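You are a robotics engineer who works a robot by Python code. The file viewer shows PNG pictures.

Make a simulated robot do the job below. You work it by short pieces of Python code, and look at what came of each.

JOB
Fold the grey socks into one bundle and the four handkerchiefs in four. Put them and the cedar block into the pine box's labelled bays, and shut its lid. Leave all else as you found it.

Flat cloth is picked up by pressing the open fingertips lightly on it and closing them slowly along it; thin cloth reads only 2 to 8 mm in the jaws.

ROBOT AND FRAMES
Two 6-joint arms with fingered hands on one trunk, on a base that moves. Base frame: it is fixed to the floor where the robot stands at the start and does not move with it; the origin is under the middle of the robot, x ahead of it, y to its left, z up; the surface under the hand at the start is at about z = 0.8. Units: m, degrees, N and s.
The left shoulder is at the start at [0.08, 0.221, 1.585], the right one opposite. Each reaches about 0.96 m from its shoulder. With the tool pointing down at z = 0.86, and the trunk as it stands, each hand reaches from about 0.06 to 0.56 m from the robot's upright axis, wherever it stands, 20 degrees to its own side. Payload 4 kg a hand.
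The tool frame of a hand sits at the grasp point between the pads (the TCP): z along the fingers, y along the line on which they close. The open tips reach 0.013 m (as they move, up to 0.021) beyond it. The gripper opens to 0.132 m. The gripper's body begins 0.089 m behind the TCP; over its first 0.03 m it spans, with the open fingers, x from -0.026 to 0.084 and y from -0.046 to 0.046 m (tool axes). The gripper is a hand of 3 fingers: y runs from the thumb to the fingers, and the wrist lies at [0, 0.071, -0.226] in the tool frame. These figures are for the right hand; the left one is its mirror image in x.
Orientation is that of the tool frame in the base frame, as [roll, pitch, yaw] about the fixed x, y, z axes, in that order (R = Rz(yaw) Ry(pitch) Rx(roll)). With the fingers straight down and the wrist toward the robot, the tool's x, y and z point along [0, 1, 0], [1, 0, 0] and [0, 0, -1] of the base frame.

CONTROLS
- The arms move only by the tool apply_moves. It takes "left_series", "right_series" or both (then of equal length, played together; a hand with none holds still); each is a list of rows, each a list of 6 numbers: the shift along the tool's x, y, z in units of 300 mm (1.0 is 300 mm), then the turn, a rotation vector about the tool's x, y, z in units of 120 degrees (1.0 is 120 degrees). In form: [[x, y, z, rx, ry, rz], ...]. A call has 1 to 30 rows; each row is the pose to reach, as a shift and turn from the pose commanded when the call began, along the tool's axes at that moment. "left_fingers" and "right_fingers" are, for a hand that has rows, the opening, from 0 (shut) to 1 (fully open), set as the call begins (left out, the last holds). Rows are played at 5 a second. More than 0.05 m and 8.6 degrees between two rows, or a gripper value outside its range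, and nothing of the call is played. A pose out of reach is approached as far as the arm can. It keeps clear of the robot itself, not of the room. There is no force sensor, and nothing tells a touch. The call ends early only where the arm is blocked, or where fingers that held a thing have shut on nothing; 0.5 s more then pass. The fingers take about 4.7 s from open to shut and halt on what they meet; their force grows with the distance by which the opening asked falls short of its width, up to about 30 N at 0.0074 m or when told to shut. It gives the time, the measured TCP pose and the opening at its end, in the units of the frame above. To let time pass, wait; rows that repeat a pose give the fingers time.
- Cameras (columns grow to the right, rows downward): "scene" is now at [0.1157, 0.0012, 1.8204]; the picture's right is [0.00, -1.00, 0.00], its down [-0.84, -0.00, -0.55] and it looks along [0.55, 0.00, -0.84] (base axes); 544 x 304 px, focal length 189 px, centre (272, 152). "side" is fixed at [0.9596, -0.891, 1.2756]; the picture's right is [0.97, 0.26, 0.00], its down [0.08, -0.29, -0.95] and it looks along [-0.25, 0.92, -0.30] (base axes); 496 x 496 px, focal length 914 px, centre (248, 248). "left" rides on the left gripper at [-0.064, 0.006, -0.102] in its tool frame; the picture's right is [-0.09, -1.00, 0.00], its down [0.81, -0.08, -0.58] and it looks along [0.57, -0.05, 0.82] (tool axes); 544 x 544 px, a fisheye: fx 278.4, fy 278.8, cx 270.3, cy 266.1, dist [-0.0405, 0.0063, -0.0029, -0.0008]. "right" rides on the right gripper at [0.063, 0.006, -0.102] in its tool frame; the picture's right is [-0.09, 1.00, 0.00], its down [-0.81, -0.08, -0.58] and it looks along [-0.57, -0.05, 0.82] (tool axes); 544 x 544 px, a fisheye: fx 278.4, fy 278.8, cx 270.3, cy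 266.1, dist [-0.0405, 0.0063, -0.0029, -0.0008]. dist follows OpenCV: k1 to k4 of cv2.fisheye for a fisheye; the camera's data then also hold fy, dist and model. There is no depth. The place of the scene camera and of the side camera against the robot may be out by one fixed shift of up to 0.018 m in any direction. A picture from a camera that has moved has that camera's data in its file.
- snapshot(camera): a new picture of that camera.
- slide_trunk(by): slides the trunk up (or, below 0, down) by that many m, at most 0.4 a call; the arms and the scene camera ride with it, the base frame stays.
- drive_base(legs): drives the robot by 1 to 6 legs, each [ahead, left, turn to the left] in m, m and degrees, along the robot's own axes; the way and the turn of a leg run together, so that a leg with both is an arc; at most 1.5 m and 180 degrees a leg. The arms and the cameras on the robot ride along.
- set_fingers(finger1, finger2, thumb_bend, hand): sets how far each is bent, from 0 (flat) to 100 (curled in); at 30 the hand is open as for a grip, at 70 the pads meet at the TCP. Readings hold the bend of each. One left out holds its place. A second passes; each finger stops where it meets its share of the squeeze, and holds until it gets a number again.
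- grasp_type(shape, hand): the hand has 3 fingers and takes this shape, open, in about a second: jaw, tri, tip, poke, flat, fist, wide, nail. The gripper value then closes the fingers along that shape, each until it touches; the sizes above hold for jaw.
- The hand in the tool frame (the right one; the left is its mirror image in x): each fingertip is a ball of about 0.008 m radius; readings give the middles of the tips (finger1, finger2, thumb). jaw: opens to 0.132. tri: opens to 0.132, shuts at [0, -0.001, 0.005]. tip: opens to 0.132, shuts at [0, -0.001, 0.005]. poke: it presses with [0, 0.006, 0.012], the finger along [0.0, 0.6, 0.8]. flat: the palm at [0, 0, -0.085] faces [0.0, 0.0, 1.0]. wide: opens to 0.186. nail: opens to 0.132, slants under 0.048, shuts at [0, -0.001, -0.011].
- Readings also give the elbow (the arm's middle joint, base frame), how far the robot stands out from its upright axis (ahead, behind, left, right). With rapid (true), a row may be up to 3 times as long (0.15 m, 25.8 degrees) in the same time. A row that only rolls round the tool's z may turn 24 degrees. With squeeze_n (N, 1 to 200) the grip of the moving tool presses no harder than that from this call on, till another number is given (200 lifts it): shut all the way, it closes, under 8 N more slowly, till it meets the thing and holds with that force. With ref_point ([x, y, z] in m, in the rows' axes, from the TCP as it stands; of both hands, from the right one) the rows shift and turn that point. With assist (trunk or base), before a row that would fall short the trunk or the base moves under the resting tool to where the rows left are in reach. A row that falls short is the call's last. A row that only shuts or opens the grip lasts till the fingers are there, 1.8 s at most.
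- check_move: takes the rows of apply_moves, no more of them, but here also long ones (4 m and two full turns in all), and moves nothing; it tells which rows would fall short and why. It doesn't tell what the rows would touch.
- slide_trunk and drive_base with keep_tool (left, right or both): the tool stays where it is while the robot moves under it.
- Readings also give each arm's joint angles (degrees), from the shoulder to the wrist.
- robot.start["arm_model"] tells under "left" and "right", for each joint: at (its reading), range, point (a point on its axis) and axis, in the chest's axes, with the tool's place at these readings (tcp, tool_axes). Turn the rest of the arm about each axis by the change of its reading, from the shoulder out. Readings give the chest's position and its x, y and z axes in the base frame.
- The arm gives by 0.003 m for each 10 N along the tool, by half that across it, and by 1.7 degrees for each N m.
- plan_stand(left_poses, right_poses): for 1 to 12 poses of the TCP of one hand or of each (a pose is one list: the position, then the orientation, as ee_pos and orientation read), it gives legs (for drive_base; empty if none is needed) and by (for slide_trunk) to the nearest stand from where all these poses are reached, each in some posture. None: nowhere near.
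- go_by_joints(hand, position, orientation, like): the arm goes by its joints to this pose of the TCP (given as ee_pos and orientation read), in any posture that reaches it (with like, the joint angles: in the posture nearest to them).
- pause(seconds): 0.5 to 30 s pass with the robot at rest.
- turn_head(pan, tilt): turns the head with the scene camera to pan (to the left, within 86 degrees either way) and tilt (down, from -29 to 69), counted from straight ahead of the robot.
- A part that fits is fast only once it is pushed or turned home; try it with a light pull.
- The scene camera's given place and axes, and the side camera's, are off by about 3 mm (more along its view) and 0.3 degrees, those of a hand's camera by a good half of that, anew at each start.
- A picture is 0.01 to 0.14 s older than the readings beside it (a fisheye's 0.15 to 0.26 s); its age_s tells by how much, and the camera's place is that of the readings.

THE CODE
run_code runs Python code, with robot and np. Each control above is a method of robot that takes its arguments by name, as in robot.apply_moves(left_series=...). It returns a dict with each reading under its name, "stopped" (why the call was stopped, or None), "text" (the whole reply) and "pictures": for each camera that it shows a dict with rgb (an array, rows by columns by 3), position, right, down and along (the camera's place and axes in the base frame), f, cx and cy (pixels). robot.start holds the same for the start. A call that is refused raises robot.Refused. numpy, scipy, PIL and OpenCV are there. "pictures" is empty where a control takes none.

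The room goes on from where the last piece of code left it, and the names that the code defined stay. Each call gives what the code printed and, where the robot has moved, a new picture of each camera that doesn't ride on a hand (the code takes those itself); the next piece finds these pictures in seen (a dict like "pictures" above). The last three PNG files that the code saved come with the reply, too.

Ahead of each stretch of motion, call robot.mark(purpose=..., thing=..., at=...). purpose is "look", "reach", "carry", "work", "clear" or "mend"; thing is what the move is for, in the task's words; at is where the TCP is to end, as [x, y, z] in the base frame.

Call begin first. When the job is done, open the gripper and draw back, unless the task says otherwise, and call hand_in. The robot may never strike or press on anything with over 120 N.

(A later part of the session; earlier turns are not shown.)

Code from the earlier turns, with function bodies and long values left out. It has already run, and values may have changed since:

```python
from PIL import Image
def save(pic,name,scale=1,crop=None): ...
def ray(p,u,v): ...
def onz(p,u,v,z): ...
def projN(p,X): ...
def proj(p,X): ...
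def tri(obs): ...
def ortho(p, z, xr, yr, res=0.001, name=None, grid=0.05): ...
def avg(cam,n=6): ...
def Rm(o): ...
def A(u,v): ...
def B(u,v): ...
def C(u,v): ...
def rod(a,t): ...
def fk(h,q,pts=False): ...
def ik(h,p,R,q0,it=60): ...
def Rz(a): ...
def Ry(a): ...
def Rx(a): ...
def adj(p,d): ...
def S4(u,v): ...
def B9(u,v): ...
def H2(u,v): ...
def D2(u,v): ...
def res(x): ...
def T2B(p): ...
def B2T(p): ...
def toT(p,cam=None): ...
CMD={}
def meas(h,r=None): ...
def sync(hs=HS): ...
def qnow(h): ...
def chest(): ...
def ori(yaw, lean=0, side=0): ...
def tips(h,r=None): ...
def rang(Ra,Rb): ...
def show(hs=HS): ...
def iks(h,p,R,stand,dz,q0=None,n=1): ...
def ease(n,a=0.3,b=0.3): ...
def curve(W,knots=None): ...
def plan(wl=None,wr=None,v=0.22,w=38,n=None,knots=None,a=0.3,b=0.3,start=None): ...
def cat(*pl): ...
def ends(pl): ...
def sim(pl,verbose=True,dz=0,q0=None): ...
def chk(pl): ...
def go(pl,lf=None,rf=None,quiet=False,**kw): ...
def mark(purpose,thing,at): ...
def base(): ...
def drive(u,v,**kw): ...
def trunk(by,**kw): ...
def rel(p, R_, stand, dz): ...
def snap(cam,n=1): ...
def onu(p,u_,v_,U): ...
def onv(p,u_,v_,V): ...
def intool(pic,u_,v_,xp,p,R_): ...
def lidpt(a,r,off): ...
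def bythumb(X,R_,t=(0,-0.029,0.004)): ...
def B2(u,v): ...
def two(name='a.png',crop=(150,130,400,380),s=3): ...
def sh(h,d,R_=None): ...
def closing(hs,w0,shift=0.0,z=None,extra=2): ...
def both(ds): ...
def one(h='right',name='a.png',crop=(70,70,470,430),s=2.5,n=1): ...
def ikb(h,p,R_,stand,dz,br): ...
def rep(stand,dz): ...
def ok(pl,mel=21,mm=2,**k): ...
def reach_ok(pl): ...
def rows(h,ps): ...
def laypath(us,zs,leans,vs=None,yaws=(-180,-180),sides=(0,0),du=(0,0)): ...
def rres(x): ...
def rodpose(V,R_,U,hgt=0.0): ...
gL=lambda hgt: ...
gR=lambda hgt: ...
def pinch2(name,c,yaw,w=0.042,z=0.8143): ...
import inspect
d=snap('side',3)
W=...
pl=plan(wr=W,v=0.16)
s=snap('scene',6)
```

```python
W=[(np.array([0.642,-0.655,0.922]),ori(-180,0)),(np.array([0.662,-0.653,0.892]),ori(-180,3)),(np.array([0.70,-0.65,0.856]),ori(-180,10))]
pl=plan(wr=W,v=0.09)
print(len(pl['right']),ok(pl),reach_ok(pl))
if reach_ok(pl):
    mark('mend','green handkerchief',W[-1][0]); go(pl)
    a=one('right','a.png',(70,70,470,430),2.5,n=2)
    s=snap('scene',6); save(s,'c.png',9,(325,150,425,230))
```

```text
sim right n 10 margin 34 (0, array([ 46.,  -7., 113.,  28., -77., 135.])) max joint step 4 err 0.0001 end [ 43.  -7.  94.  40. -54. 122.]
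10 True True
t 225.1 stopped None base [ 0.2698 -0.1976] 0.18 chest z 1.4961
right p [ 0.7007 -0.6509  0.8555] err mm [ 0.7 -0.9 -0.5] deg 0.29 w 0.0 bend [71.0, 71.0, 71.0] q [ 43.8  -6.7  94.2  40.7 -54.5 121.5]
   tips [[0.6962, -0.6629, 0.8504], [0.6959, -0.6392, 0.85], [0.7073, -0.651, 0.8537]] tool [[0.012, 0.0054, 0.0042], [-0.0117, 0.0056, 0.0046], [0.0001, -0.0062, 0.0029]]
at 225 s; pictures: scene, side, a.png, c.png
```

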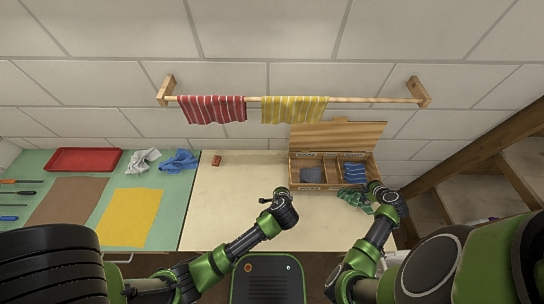

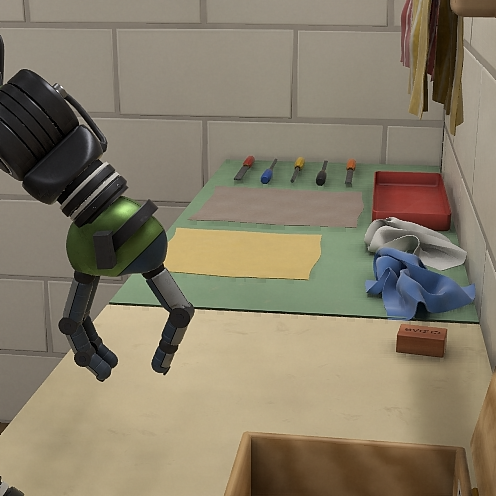

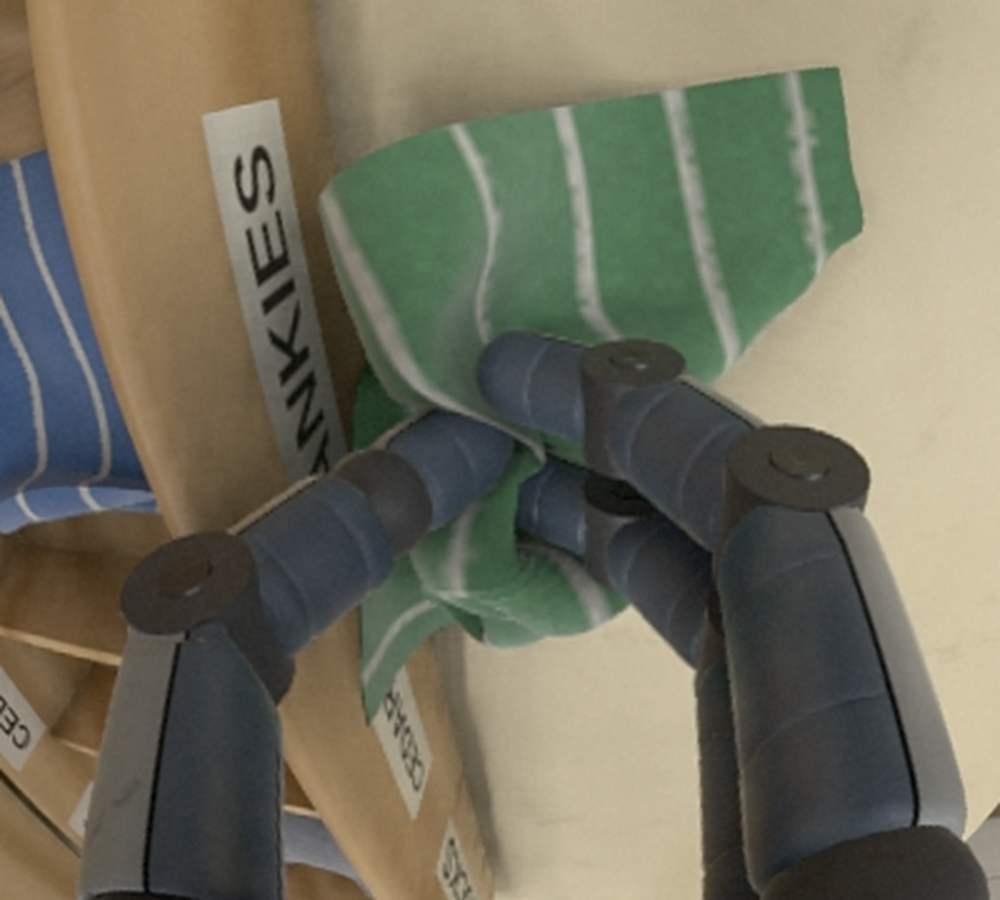

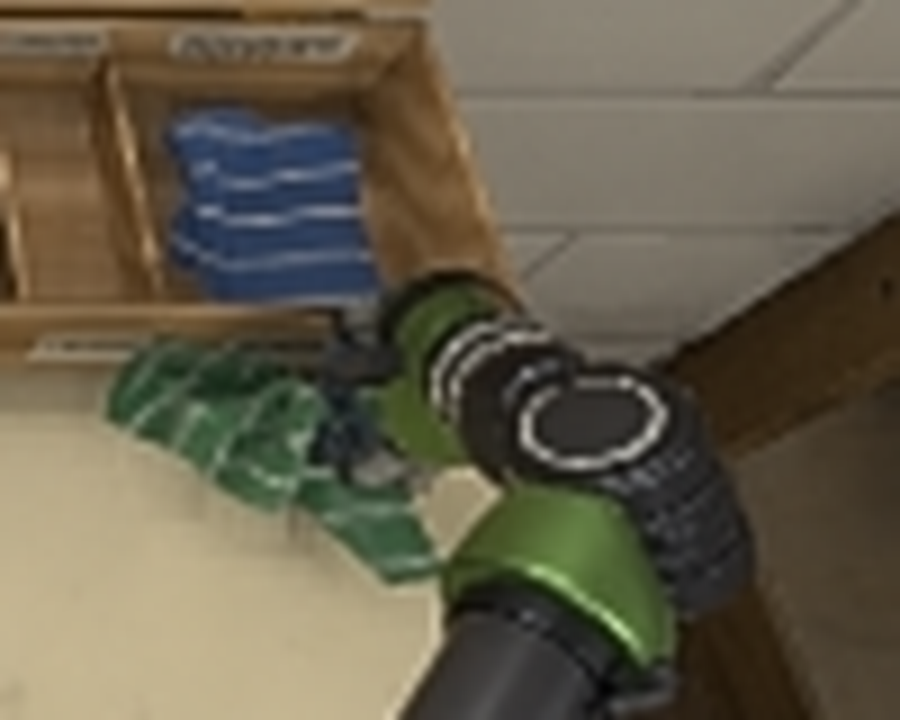

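```python
def A25(x,y,c=(70,70),s=2.5): return ((x+0.5)/s-0.5+c[0],(y+0.5)/s-0.5+c[1])
for px in [(838,68),(862,230),(820,270),(725,375),(630,605),(670,90),(560,108)]:
    print(px,onz(a,*A25(*px),0.806).round(3))
im1=ortho(a,0.808,(0.55,0.80),(-0.80,-0.48),0.0005)
im2=ortho(s,0.812,(0.55,0.80),(-0.80,-0.48),0.0005)
Image.fromarray(np.hstack([im1,im2])).save('b.png')
b=one('left','a.png',(200,330,440,470),4,n=3)
```

```text
(838, 68) [ 0.633 -0.716  0.806]
(862, 230) [ 0.626 -0.68   0.806]
(820, 270) [ 0.636 -0.67   0.806]
(725, 375) [ 0.657 -0.643  0.806]
(630, 605) [ 0.678 -0.567  0.806]
(670, 90) [ 0.669 -0.709  0.806]
(560, 108) [ 0.692 -0.705  0.806]
at 225 s; pictures: b.png, a.png
```

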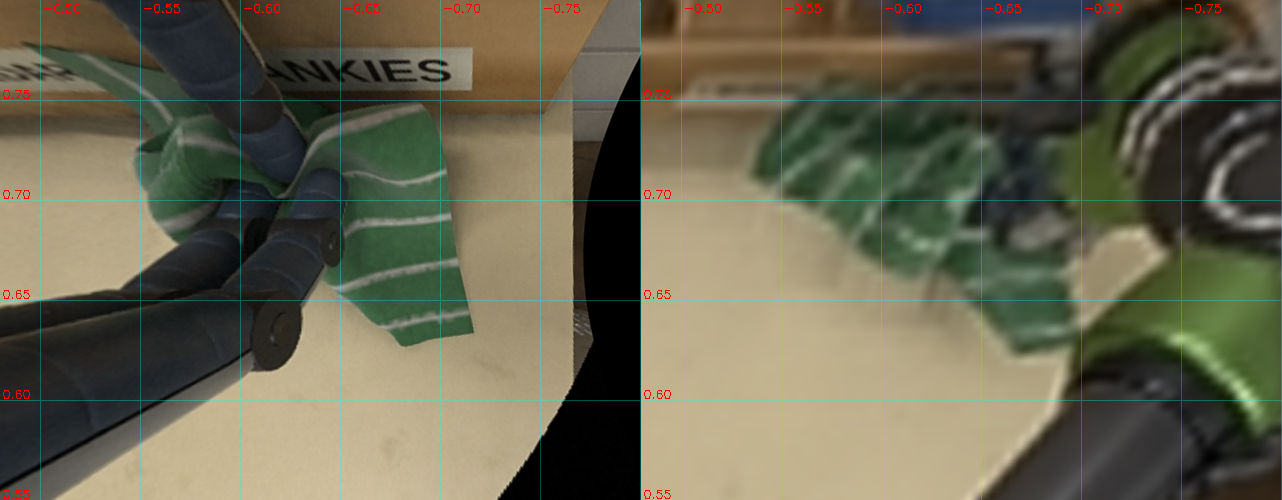

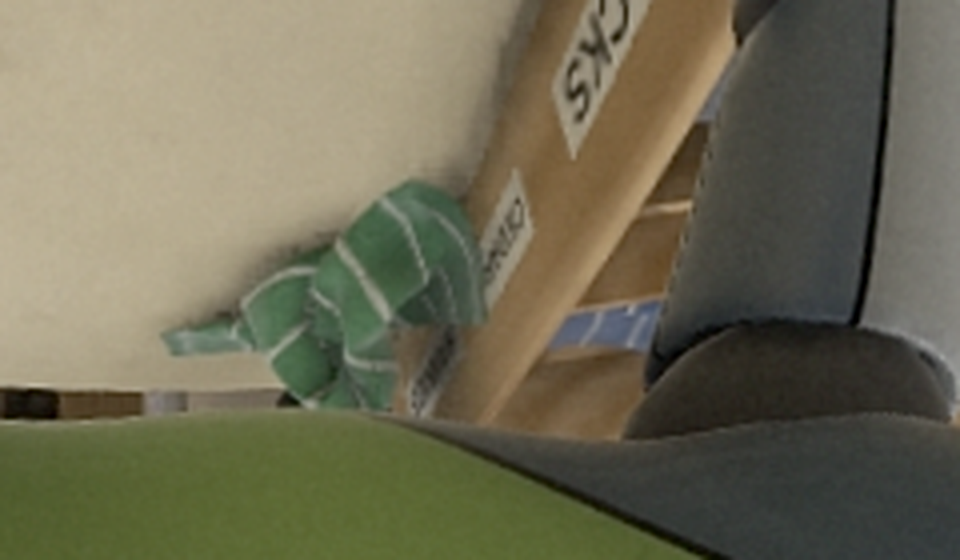

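```python
W=[(np.array([0.685,-0.685,0.878]),ori(-150,6)),(np.array([0.648,-0.735,0.882]),ori(-108,2)),(np.array([0.625,-0.768,0.862]),ori(-90,0))]
pl=plan(wr=W,v=0.10)
print(len(pl['right']),ok(pl),reach_ok(pl))
if reach_ok(pl):
    mark('mend','green handkerchief',W[-1][0]); go(pl)
    a=one('right','a.png',(70,70,470,430),2.5,n=2)
    s=snap('scene',6); save(s,'c.png',9,(325,150,425,230))
    b=one('left','b.png',(200,330,440,470),4,n=3)
```

```text
sim right n 16 margin -3 (15, array([  56.,   20.,   65.,   24., -118.,   38.])) max joint step 7 err 0.0001 end [  56.   20.   65.   24. -118.   38.]
NOT OK right elbow min 65.0 margin -3.0
CHECK: right hand would fall short: row 13, 14, 15, 16 (row 13: joint 5 at its end (1 is at the shoulder); short by 0.004 m and 2.0 degrees; the last pose is in reach with the trunk moved by 0.05 m; with assist the robot looks for a place from which the rows are in reach)
right fingertips at the last pose, as now bent (base frame): [[0.725, -0.695, 0.857], [0.701, -0.698, 0.857], [0.711, -0.685, 0.859]]
16 False False
CHECK: right hand would fall short: row 13, 14, 15, 16 (row 13: joint 5 at its end (1 is at the shoulder); short by 0.004 m and 2.0 degrees; the last pose is in reach with the trunk moved by 0.05 m; with assist the robot looks for a place from which the rows are in reach)
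right fingertips at the last pose, as now bent (base frame): [[0.725, -0.695, 0.857], [0.701, -0.698, 0.857], [0.711, -0.685, 0.859]]
at 225 s; pictures: scene, side
```

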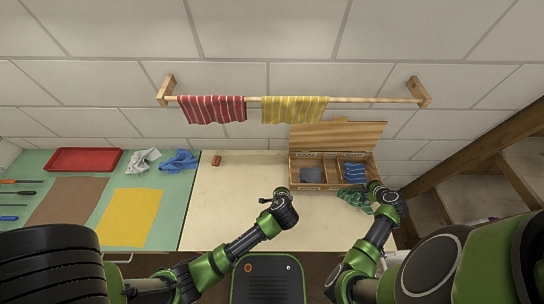

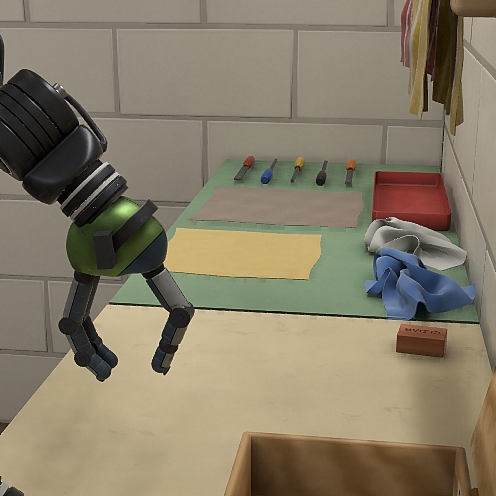

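```python
W=[(np.array([0.685,-0.685,0.878]),ori(-152,6,-2)),(np.array([0.648,-0.735,0.882]),ori(-118,2,-6)),(np.array([0.625,-0.768,0.862]),ori(-102,0,-10))]
pl=plan(wr=W,v=0.10)
g=reach_ok(pl); print(len(pl['right']),ok(pl),g)
if g:
    mark('mend','green handkerchief',W[-1][0]); go(pl)
    a=one('right','a.png',(70,70,470,430),2.5,n=2)
    s=snap('scene',6); save(s,'c.png',9,(325,150,425,230))
    b=one('left','b.png',(200,330,440,470),4,n=3)
```

```text
sim right n 14 margin 7 (13, array([  55.,   12.,   77.,   24., -108.,   50.])) max joint step 7 err 0.0001 end [  55.   12.   77.   24. -108.   50.]
14 True True
t 228.4 stopped None base [ 0.2698 -0.1976] 0.18 chest z 1.4961
right p [ 0.6262 -0.769   0.8622] err mm [ 1.2 -1.   0.2] deg 0.09 w 0.0 bend [71.0, 71.0, 71.0] q [  55.5   12.3   77.3   24.1 -108.6   49.6]
   tips [[0.6368, -0.7774, 0.8594], [0.6136, -0.7728, 0.8582], [0.6276, -0.7635, 0.8583]] tool [[0.012, 0.0054, 0.0042], [-0.0117, 0.0056, 0.0046], [0.0001, -0.0062, 0.0029]]
at 228 s; pictures: scene, side, a.png, c.png, b.png
```

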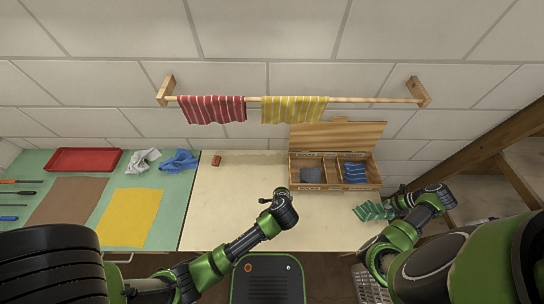

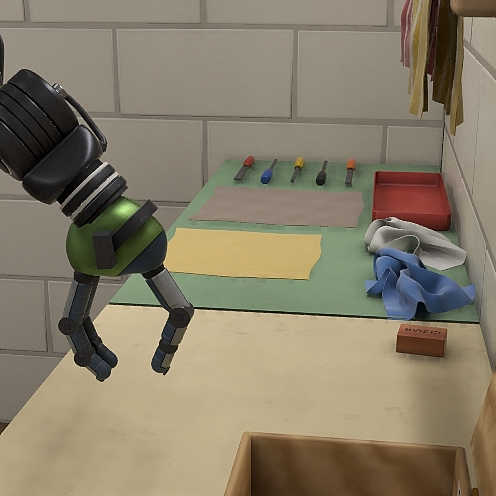

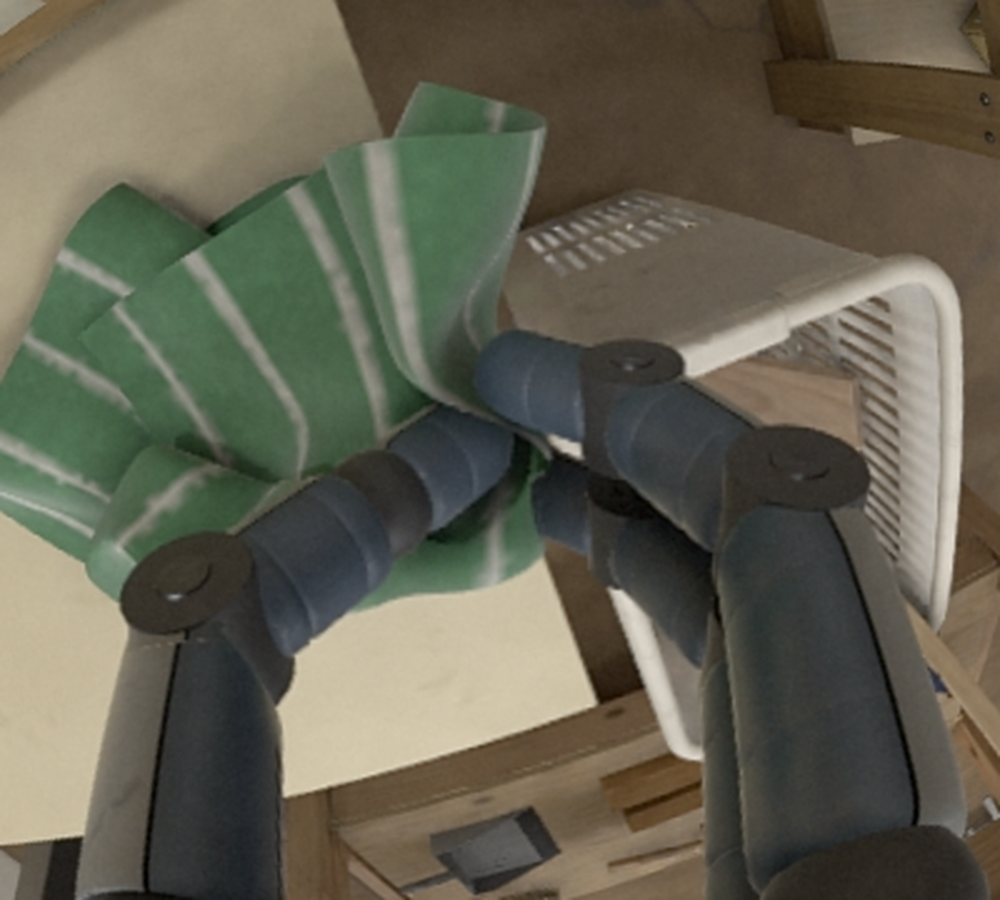

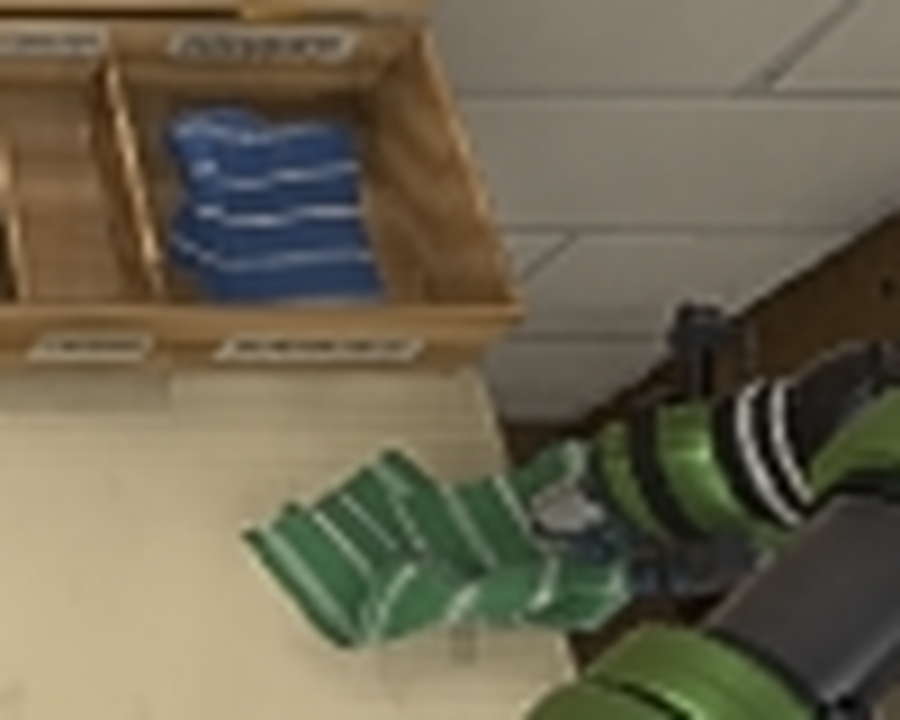

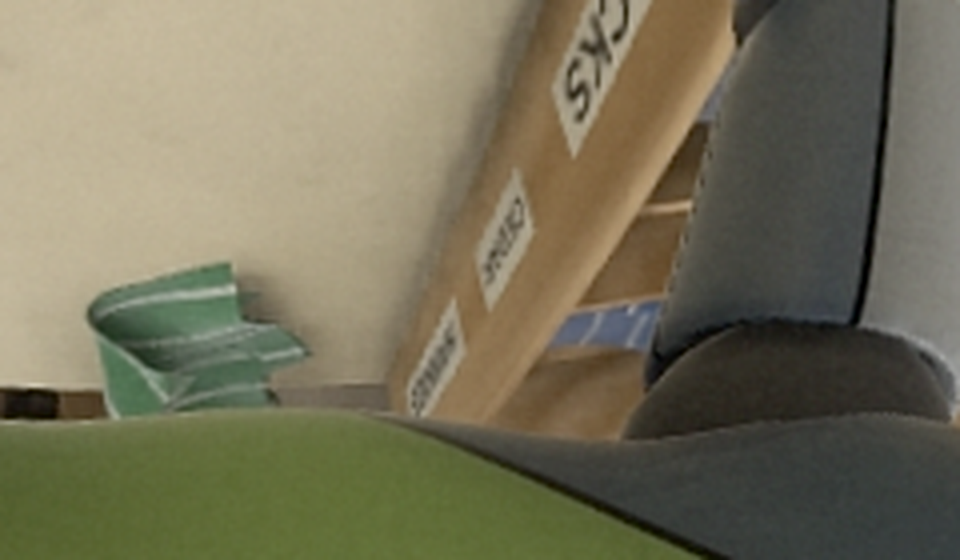

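```python
W=[(np.array([0.622,-0.742,0.84]),ori(-100,0,-8)),(np.array([0.618,-0.70,0.824]),ori(-96,0,-5))]
pl=plan(wr=W,v=0.08)
st={'right':pl['right'][-1]}
pl2=plan(wr=[(np.array([0.618,-0.70,0.86]),ori(-96,0,-5)),(np.array([0.615,-0.675,0.905]),ori(-93,0,-2))],v=0.10,start=st)
hold={'right':[st['right']]*5}
g=reach_ok(cat(pl,pl2)); print(len(pl['right']),g)
if g:
    mark('mend','green handkerchief',W[-1][0]); go(pl,quiet=True)
    mark('clear','green handkerchief',pl2['right'][-1][0]); go(cat(hold,pl2),rf=0.042)
    a=one('right','a.png',(70,70,470,430),2.5,n=2)
    s=snap('scene',6); save(s,'c.png',9,(325,150,425,230))
    b=one('left','b.png',(200,330,440,470),4,n=3)
```

```text
CHECK: right hand would fall short: row 11, 12, 13 (row 11: joint 5 at its end (1 is at the shoulder); short by 0.019 m and 1.0 degrees; no clear posture reaches the last pose from here; it does with the base -0.2 m ahead and 0.0 to the left; it does with the tool turned by [-10.0, -11.0, 0.0] degrees about the base axes; with assist the robot looks for a place from which the rows are in reach)
right fingertips at the last pose, as now bent (base frame): [[0.703, -0.605, 0.9], [0.679, -0.606, 0.9], [0.69, -0.594, 0.901]]
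7 False
at 228 s; pictures: scene, side
```

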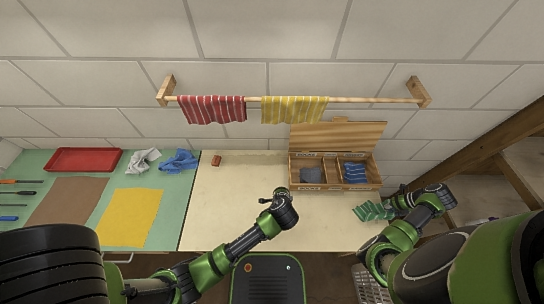

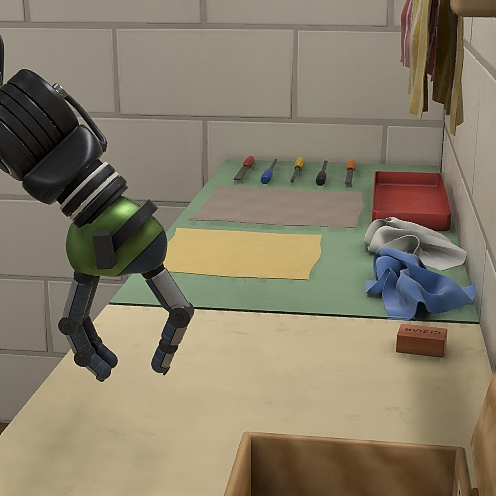

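```python
W=[(np.array([0.622,-0.742,0.84]),ori(-100,0,-8)),(np.array([0.618,-0.70,0.824]),ori(-97,0,-6))]
pl=plan(wr=W,v=0.08)
st={'right':pl['right'][-1]}
pl2=plan(wr=[(np.array([0.618,-0.70,0.86]),ori(-98,0,-9)),(np.array([0.615,-0.675,0.90]),ori(-100,2,-14))],v=0.10,start=st)
hold={'right':[st['right']]*5}
g=reach_ok(cat(pl,pl2)); print(len(pl['right']),g, ok(cat(pl,pl2)))
if g:
    mark('mend','green handkerchief',W[-1][0]); go(pl,quiet=True)
    mark('clear','green handkerchief',pl2['right'][-1][0]); go(cat(hold,pl2),rf=0.042)
    a=one('right','a.png',(70,70,470,430),2.5,n=2)
    s=snap('scene',6); save(s,'c.png',9,(325,150,425,230))
    b=one('left','b.png',(200,330,440,470),4,n=3)
```

```text
sim right n 13 margin 4 (10, array([  49.,    1.,   94.,   25., -111.,   55.])) max joint step 5 err 0.0001 end [  47.   -3.  102.   25. -111.   58.]
7 True True
t 233.6 stopped None base [ 0.2698 -0.1976] 0.18 chest z 1.4961
right p [ 0.6162 -0.6762  0.9   ] err mm [ 1.2 -1.2 -0. ] deg 0.25 w 0.0416 bend [57.0, 57.0, 57.0] q [  47.7   -2.6  101.6   24.7 -111.3   56.9]
   tips [[0.6237, -0.7076, 0.9026], [0.5997, -0.7029, 0.9014], [0.6215, -0.6485, 0.8895]] tool [[0.0125, 0.0294, 0.0053], [-0.0119, 0.0287, 0.0045], [0.0001, -0.0299, 0.0037]]
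at 234 s; pictures: scene, side, a.png, c.png, b.png
```

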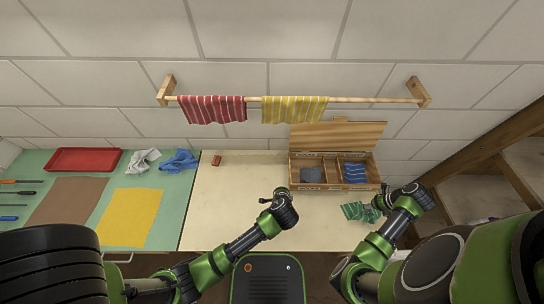

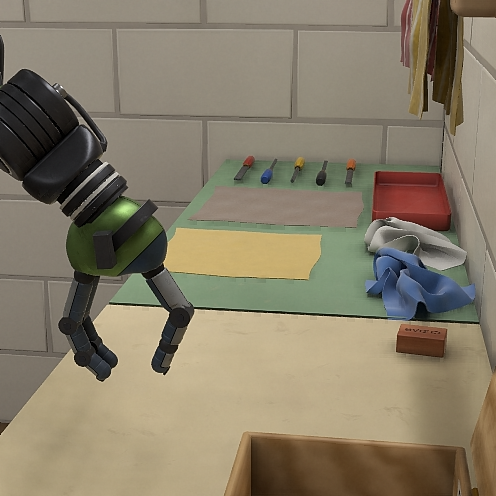

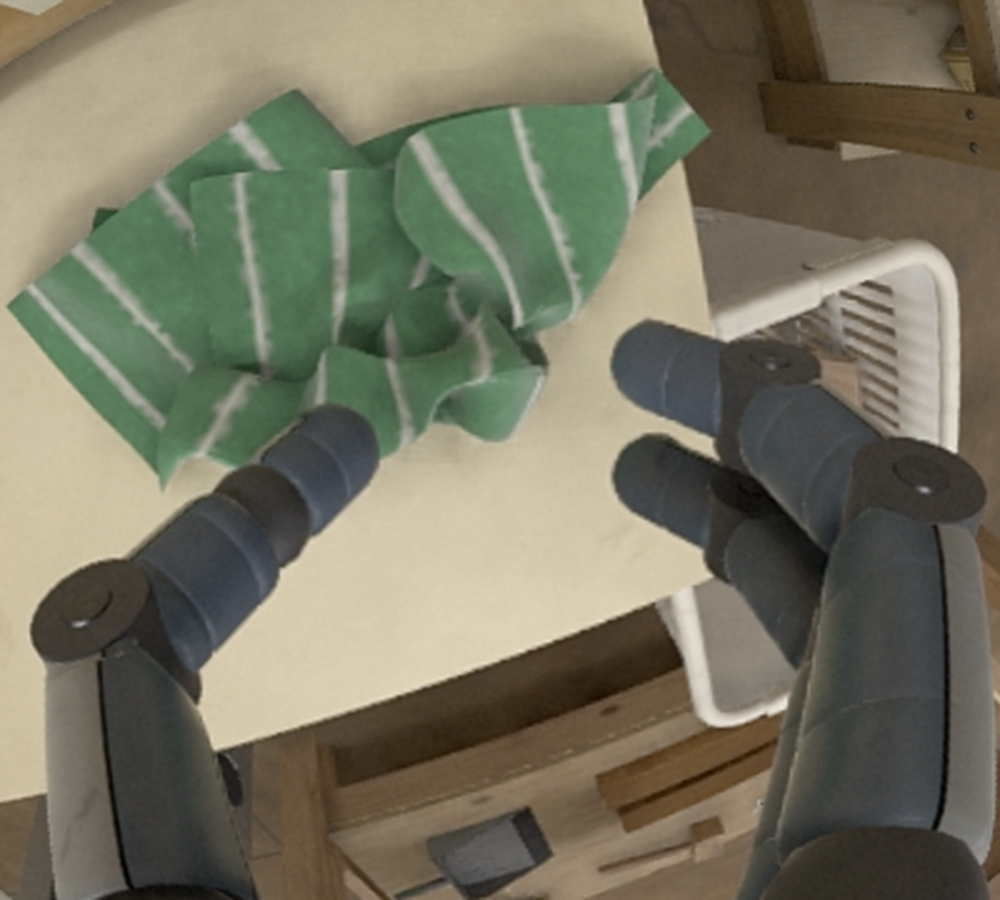

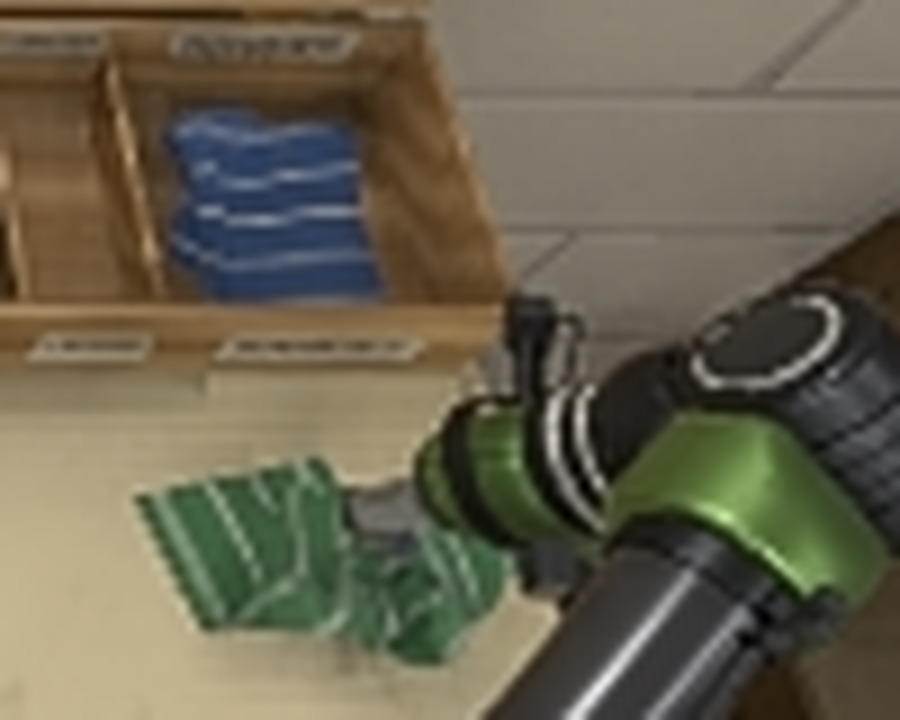

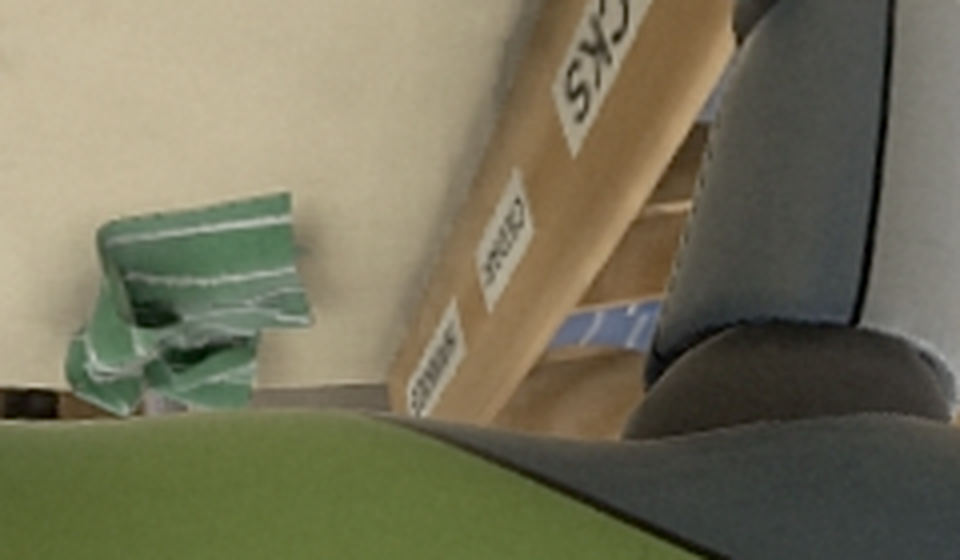

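```python
def B4(x,y): return A25(x,y,(200,330),4)
def C9(x,y): return A25(x,y,(325,150),9)
print('A2',tri([(a,*A25(9,305)),(b,*B4(290,192)),(s,*C9(134,497))]))
print('pleat',tri([(a,*A25(297,89)),(b,*B4(313,325)),(s,*C9(318,458))]))
print('side',tri([(a,*A25(162,488)),(b,*B4(100,228)),(s,*C9(203,630))]))
for px in [(9,305),(297,89),(162,488),(190,185),(210,365),(655,68),(710,130),(95,210)]:
    print(px,onz(a,*A25(*px),0.805).round(3))
im1=ortho(a,0.808,(0.53,0.76),(-0.82,-0.50),0.0005)
im2=ortho(s,0.812,(0.53,0.76),(-0.82,-0.50),0.0005)
Image.fromarray(np.hstack([im1,im2])).save('b.png')
```

```text
A2 (array([ 0.672085  , -0.54937842,  0.79762066]), [0.0011663618687646619, 0.0013870494023039753, 0.001983033827208944])
pleat (array([ 0.6929118 , -0.65703107,  0.80509099]), [0.003872938448070075, 0.0028178171637709107, 0.0055877443872318164])
side (array([ 0.59803239, -0.57155707,  0.80230437]), [0.0051705717155879636, 0.0009117631134015435, 0.004412442761553572])
(9, 305) [ 0.672 -0.555  0.805]
(297, 89) [ 0.693 -0.661  0.805]
(162, 488) [ 0.595 -0.575  0.805]
(190, 185) [ 0.679 -0.624  0.805]
(210, 365) [ 0.626 -0.609  0.805]
(655, 68) [ 0.672 -0.764  0.805]
(710, 130) [ 0.649 -0.778  0.805]
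(95, 210) [ 0.685 -0.594  0.805]
at 234 s; pictures: b.png
```

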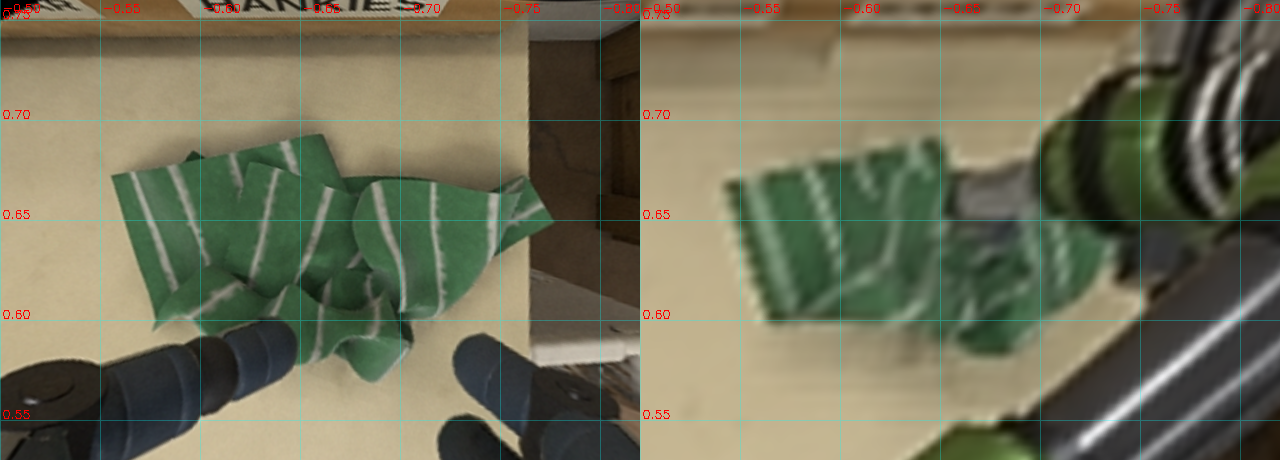

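```python
c=np.array([0.653,-0.583]); Rr=ori(-122)
W=[(np.array([0.645,-0.60,0.865]),ori(-118,0,-3)),(np.array([c[0],c[1],0.835]),Rr),(np.array([c[0],c[1],0.8136]),Rr)]
pl=plan(wr=W,v=0.11,b=0.6)
g=reach_ok(pl); print(len(pl['right']),g, ok(pl))
if g:
    mark('mend','green handkerchief',W[-1][0]); go(pl,rf=0.034)
    a=one('right','a.png',(70,70,470,430),2.5,n=2)
```

```text
sim right n 11 margin 4 (0, array([  47.,   -3.,  102.,   26., -111.,   59.])) max joint step 5 err 0.0000 end [ 40.  -4.  87.  39. -89.  80.]
11 True True
t 236.4 stopped None base [ 0.2698 -0.1976] 0.18 chest z 1.4962
right p [ 0.654  -0.5845  0.8151] err mm [ 1.  -1.5  1.5] deg 0.49 w 0.0357 bend [60.0, 60.0, 59.0] q [ 40.1  -3.8  87.   39.2 -90.   79.1]
   tips [[0.6513, -0.612, 0.8094], [0.6308, -0.5991, 0.81], [0.6677, -0.5622, 0.8117]] tool [[0.0121, 0.0248, 0.0059], [-0.0121, 0.0246, 0.0052], [0.0, -0.0262, 0.0033]]
at 237 s; pictures: scene, side, a.png
```

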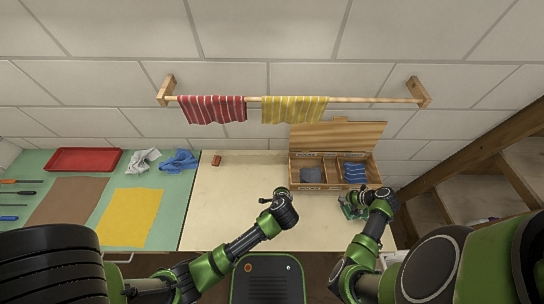

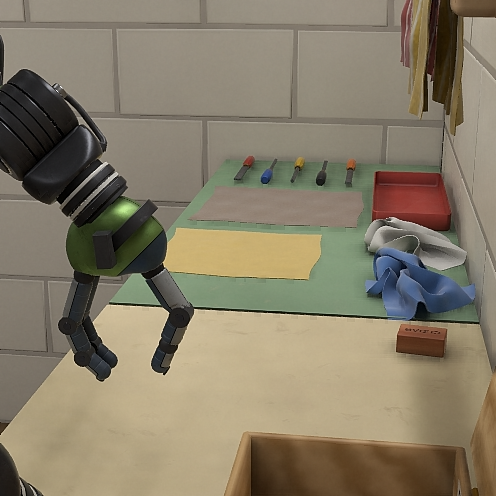

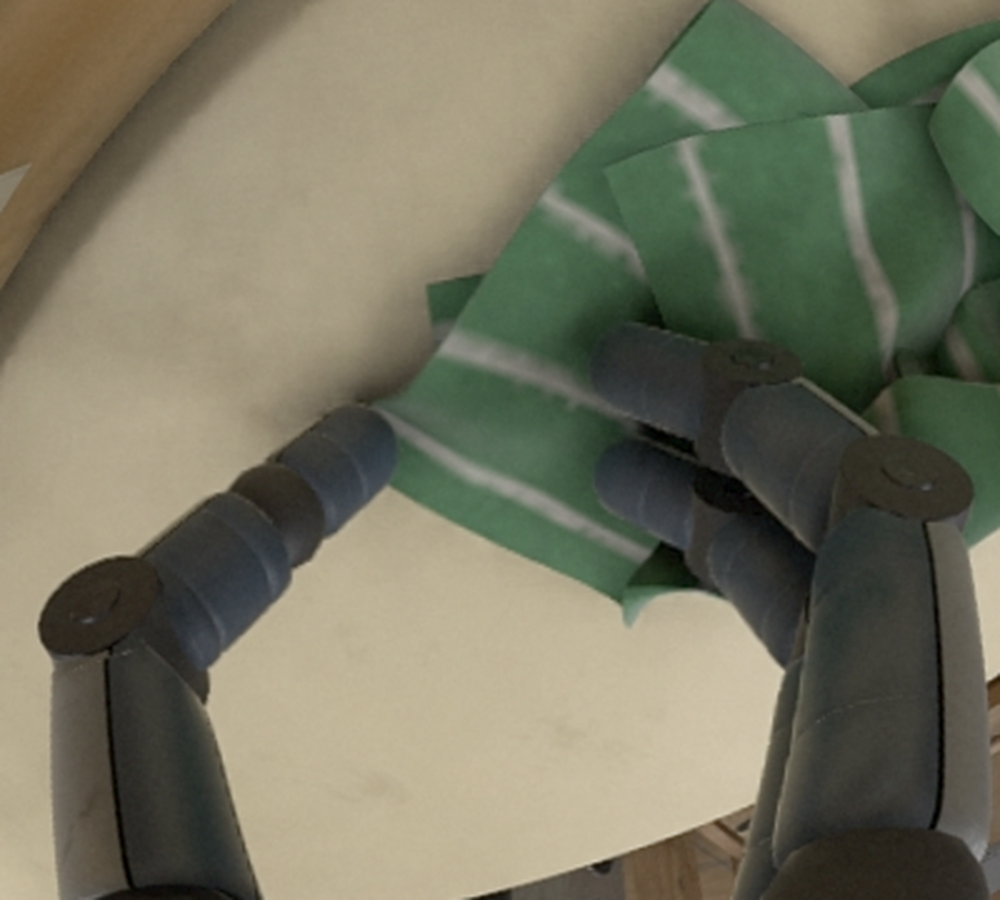

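```python
mark('mend','green handkerchief',CMD['right'][0]); go(closing(['right'],0.034,0,extra=1),rf=0,squeeze_n=10)
W=[(np.array([0.653,-0.580,0.835]),ori(-122)),(np.array([0.652,-0.555,0.875]),ori(-128,4,-2))]
pl=plan(wr=W,v=0.10)
g=reach_ok(pl); print(len(pl['right']),g, ok(pl))
if g:
    mark('mend','green handkerchief',W[-1][0]); go(pl)
    a=one('right','a.png',(70,70,470,430),2.5,n=2)
    s=snap('scene',6); save(s,'c.png',9,(325,150,425,230))
    b=one('left','b.png',(200,330,440,470),4,n=3)
```

```text
t 238.5 stopped None base [ 0.2698 -0.1976] 0.18 chest z 1.4961
right p [ 0.6537 -0.5837  0.8136] err mm [ 0.7 -0.7  0. ] deg 0.40 w 0.0089 bend [71.0, 71.0, 69.0] q [ 40.1  -3.8  86.8  39.4 -90.1  79. ]
   tips [[0.6611, -0.5962, 0.8104], [0.6401, -0.5828, 0.8107], [0.6567, -0.5781, 0.8129]] tool [[0.0129, 0.0067, 0.0032], [-0.012, 0.0063, 0.0029], [-0.0004, -0.0064, 0.0007]]
sim right n 5 margin 23 (1, array([ 39.,  -5.,  92.,  40., -92.,  83.])) max joint step 5 err 0.0000 end [ 37. -11. 104.  41. -88.  90.]
5 True True
t 240.0 stopped None base [ 0.2698 -0.1976] 0.18 chest z 1.4961
right p [ 0.652  -0.556   0.8751] err mm [-0.  -1.   0.1] deg 0.16 w 0.0074 bend [71.0, 71.0, 78.0] q [ 37.3 -11.7 104.4  40.8 -88.4  89.2]
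   tips [[0.6583, -0.5677, 0.873], [0.6391, -0.554, 0.8712], [0.6556, -0.5507, 0.8745]] tool [[0.012, 0.0054, 0.003], [-0.0116, 0.0064, 0.0029], [-0.0004, -0.0064, 0.0007]]
at 240 s; pictures: scene, side, a.png, c.png, b.png
```

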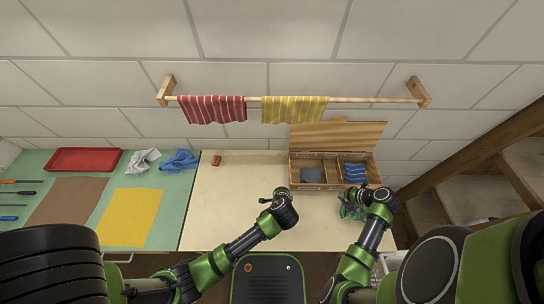

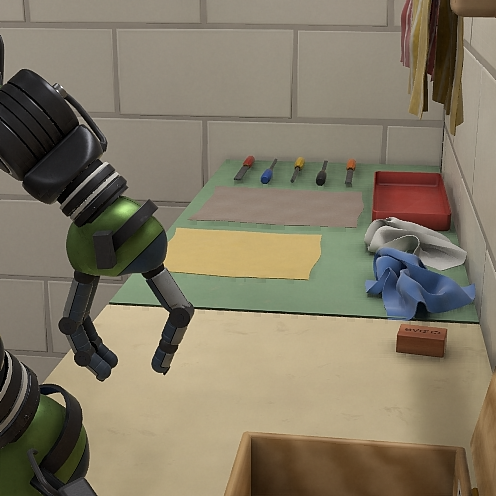

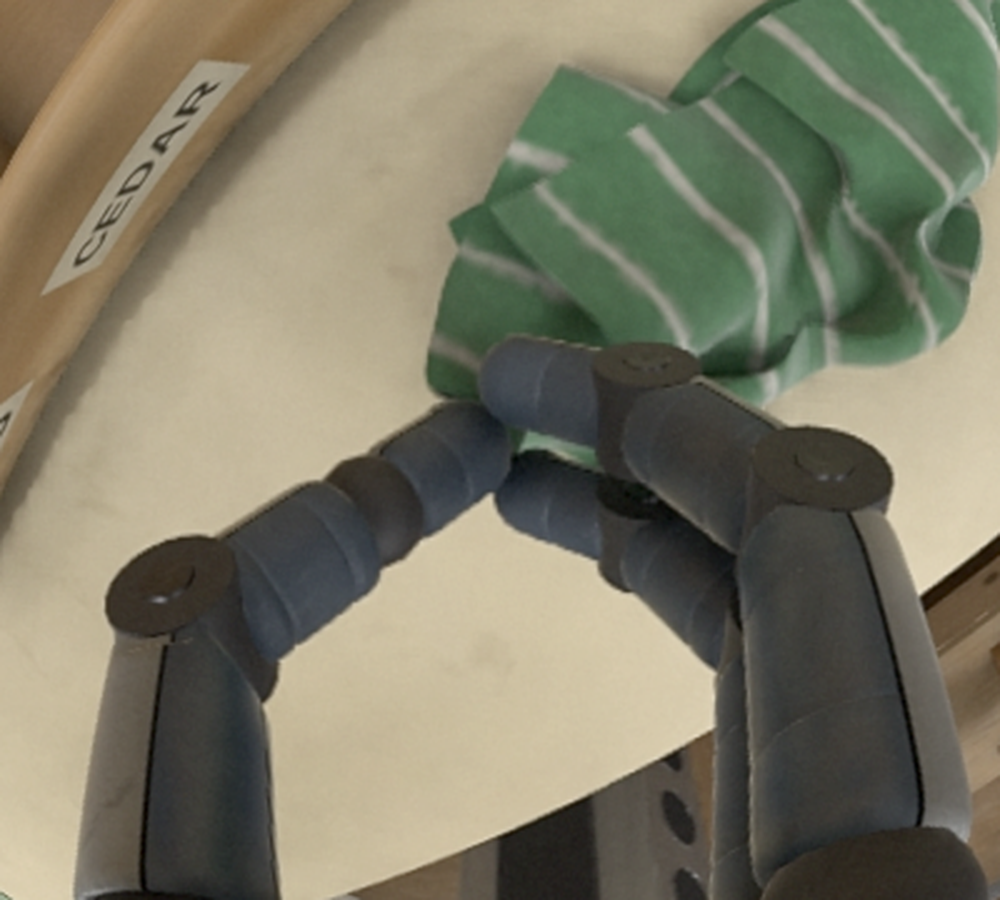

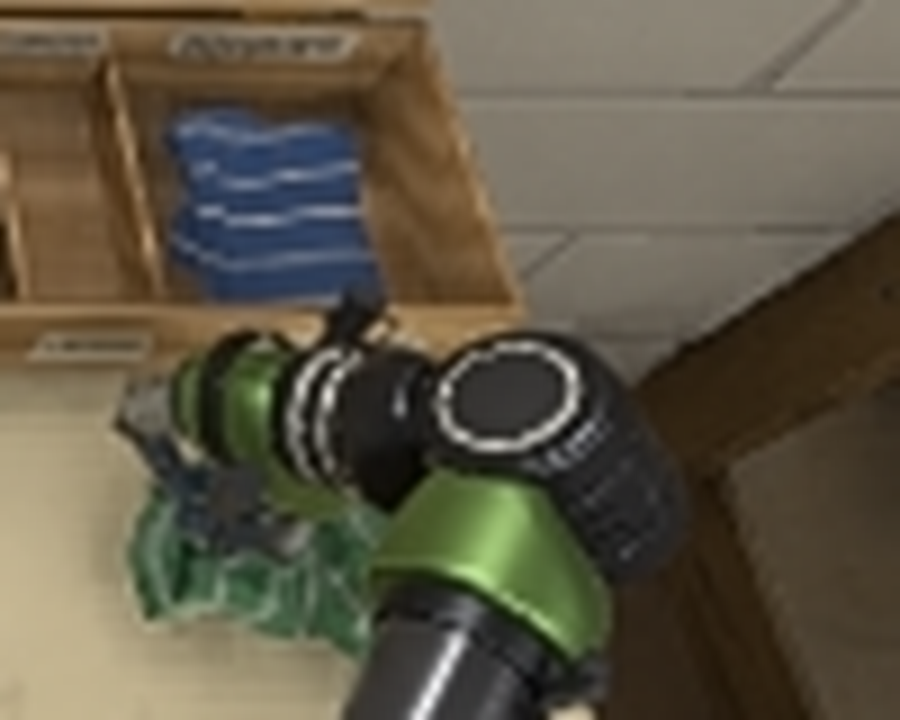

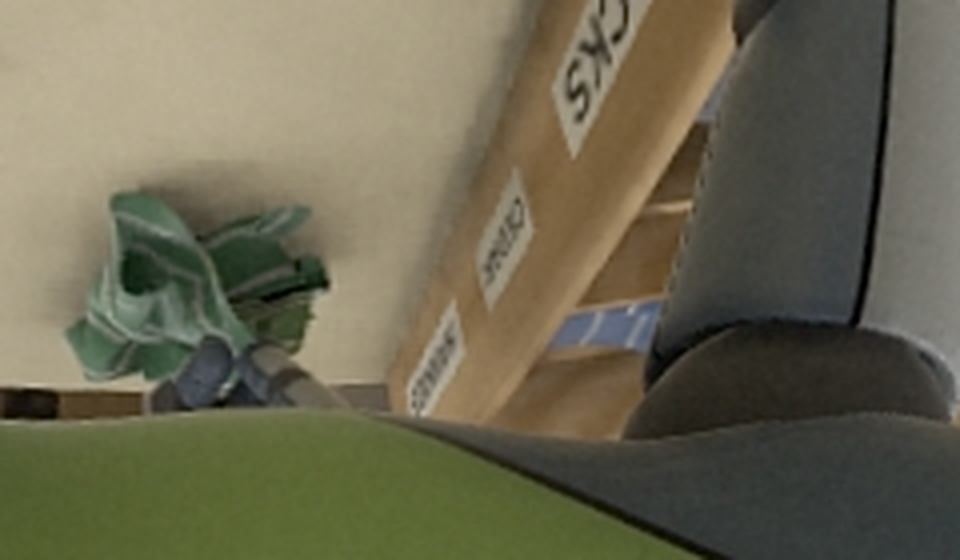

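```python
stand=(0.27,-0.198); dz=-0.089
for p in [(0.62,-0.44,1.14),(0.66,-0.44,1.14),(0.62,-0.48,1.05),(0.56,-0.48,0.92),(0.68,-0.48,0.83)]:
    print(p)
    for yaw in (-120,-140,-160):
        print(yaw,[(l,int(ikb('right',p,ori(yaw,l),stand,dz,1)[0])) for l in (0,10,20,30,40)])
print('left')
for p in [(0.62,-0.29,1.05),(0.56,-0.29,0.92),(0.68,-0.29,0.83)]:
    print(p)
    for yaw in (-150,-180,-210,-240):
        print(yaw,[(l,int(ikb('left',p,ori(yaw,l),stand,dz,-1)[0])) for l in (0,10,20,30,40)])
```

```text
(0.62, -0.44, 1.14)
-120 [(0, -6), (10, -4), (20, -6), (30, -7), (40, -6)]
-140 [(0, -2), (10, -6), (20, -8), (30, -8), (40, -6)]
-160 [(0, -5), (10, -9), (20, -10), (30, -9), (40, -6)]
(0.66, -0.44, 1.14)
-120 [(0, -5), (10, 1), (20, -1), (30, -3), (40, -2)]
-140 [(0, 2), (10, -1), (20, -4), (30, -4), (40, -3)]
-160 [(0, 0), (10, -3), (20, -6), (30, -5), (40, -3)]
(0.62, -0.48, 1.05)
-120 [(0, 1), (10, 8), (20, 6), (30, 7), (40, 10)]
-140 [(0, 8), (10, 5), (20, 5), (30, 6), (40, 10)]
-160 [(0, 5), (10, 3), (20, 3), (30, 6), (40, 10)]
(0.56, -0.48, 0.92)
-120 [(0, 16), (10, 20), (20, 21), (30, 18), (40, 11)]
-140 [(0, 21), (10, 21), (20, 23), (30, 25), (40, 16)]
-160 [(0, 19), (10, 20), (20, 22), (30, 22), (40, 23)]
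(0.68, -0.48, 0.83)
-120 [(0, 33), (10, 39), (20, 44), (30, 45), (40, 43)]
-140 [(0, 46), (10, 47), (20, 45), (30, 42), (40, 41)]
-160 [(0, 40), (10, 46), (20, 42), (30, 40), (40, 39)]
left
(0.62, -0.29, 1.05)
-150 [(0, 2), (10, 6), (20, 10), (30, 13), (40, 14)]
-180 [(0, 18), (10, 23), (20, 26), (30, 28), (40, 29)]
-210 [(0, 11), (10, 14), (20, 19), (30, 23), (40, 26)]
-240 [(0, -18), (10, -19), (20, -17), (30, -13), (40, -5)]
(0.56, -0.29, 0.92)
-150 [(0, 12), (10, 13), (20, 13), (30, 12), (40, 10)]
-180 [(0, 31), (10, 33), (20, 28), (30, 23), (40, 18)]
-210 [(0, 26), (10, 34), (20, 32), (30, 25), (40, 20)]
-240 [(0, -13), (10, -7), (20, 2), (30, 15), (40, 25)]
(0.68, -0.29, 0.83)
-150 [(0, 35), (10, 36), (20, 36), (30, 35), (40, 32)]
-180 [(0, 52), (10, 52), (20, 47), (30, 43), (40, 39)]
-210 [(0, 13), (10, 25), (20, 41), (30, 47), (40, 43)]
-240 [(0, -34), (10, -30), (20, -21), (30, 0), (40, 35)]
at 240 s; pictures: none, as the robot has not moved
```

```python
W=[(np.array([0.65,-0.53,0.96]),ori(-130,5)),(np.array([0.648,-0.47,1.095]),ori(-132,5))]
pl=plan(wr=W,v=0.16)
g=reach_ok(pl); print(len(pl['right']),g, ok(pl))
if g:
    mark('mend','green handkerchief',W[-1][0]); go(pl)
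    a=one('right','a.png',(70,70,470,430),2.5,n=2)
    s=snap('scene',6); save(s,'c.png',9,(285,140,385,220))
    b=one('left','b.png',(100,200,460,470),2.5,n=3)
```

```text
sim right n 10 margin 6 (9, array([  24.,  -10.,  141.,   41., -106.,  128.])) max joint step 5 err 0.0000 end [  24.  -10.  141.   41. -106.  128.]
10 True True
t 242.6 stopped None base [ 0.2698 -0.1976] 0.18 chest z 1.4961
right p [ 0.6476 -0.4703  1.0947] err mm [-0.4 -0.3 -0.3] deg 0.35 w 0.0046 bend [71.0, 71.0, 76.0] q [  24.   -10.6  141.6   41.4 -106.4  127.4]
   tips [[0.6532, -0.4824, 1.0922], [0.6351, -0.467, 1.0918], [0.6516, -0.4653, 1.0943]] tool [[0.012, 0.0054, 0.003], [-0.0117, 0.006, 0.0018], [-0.0004, -0.0064, 0.0007]]
at 244 s; pictures: scene, side, a.png, c.png, b.png
```

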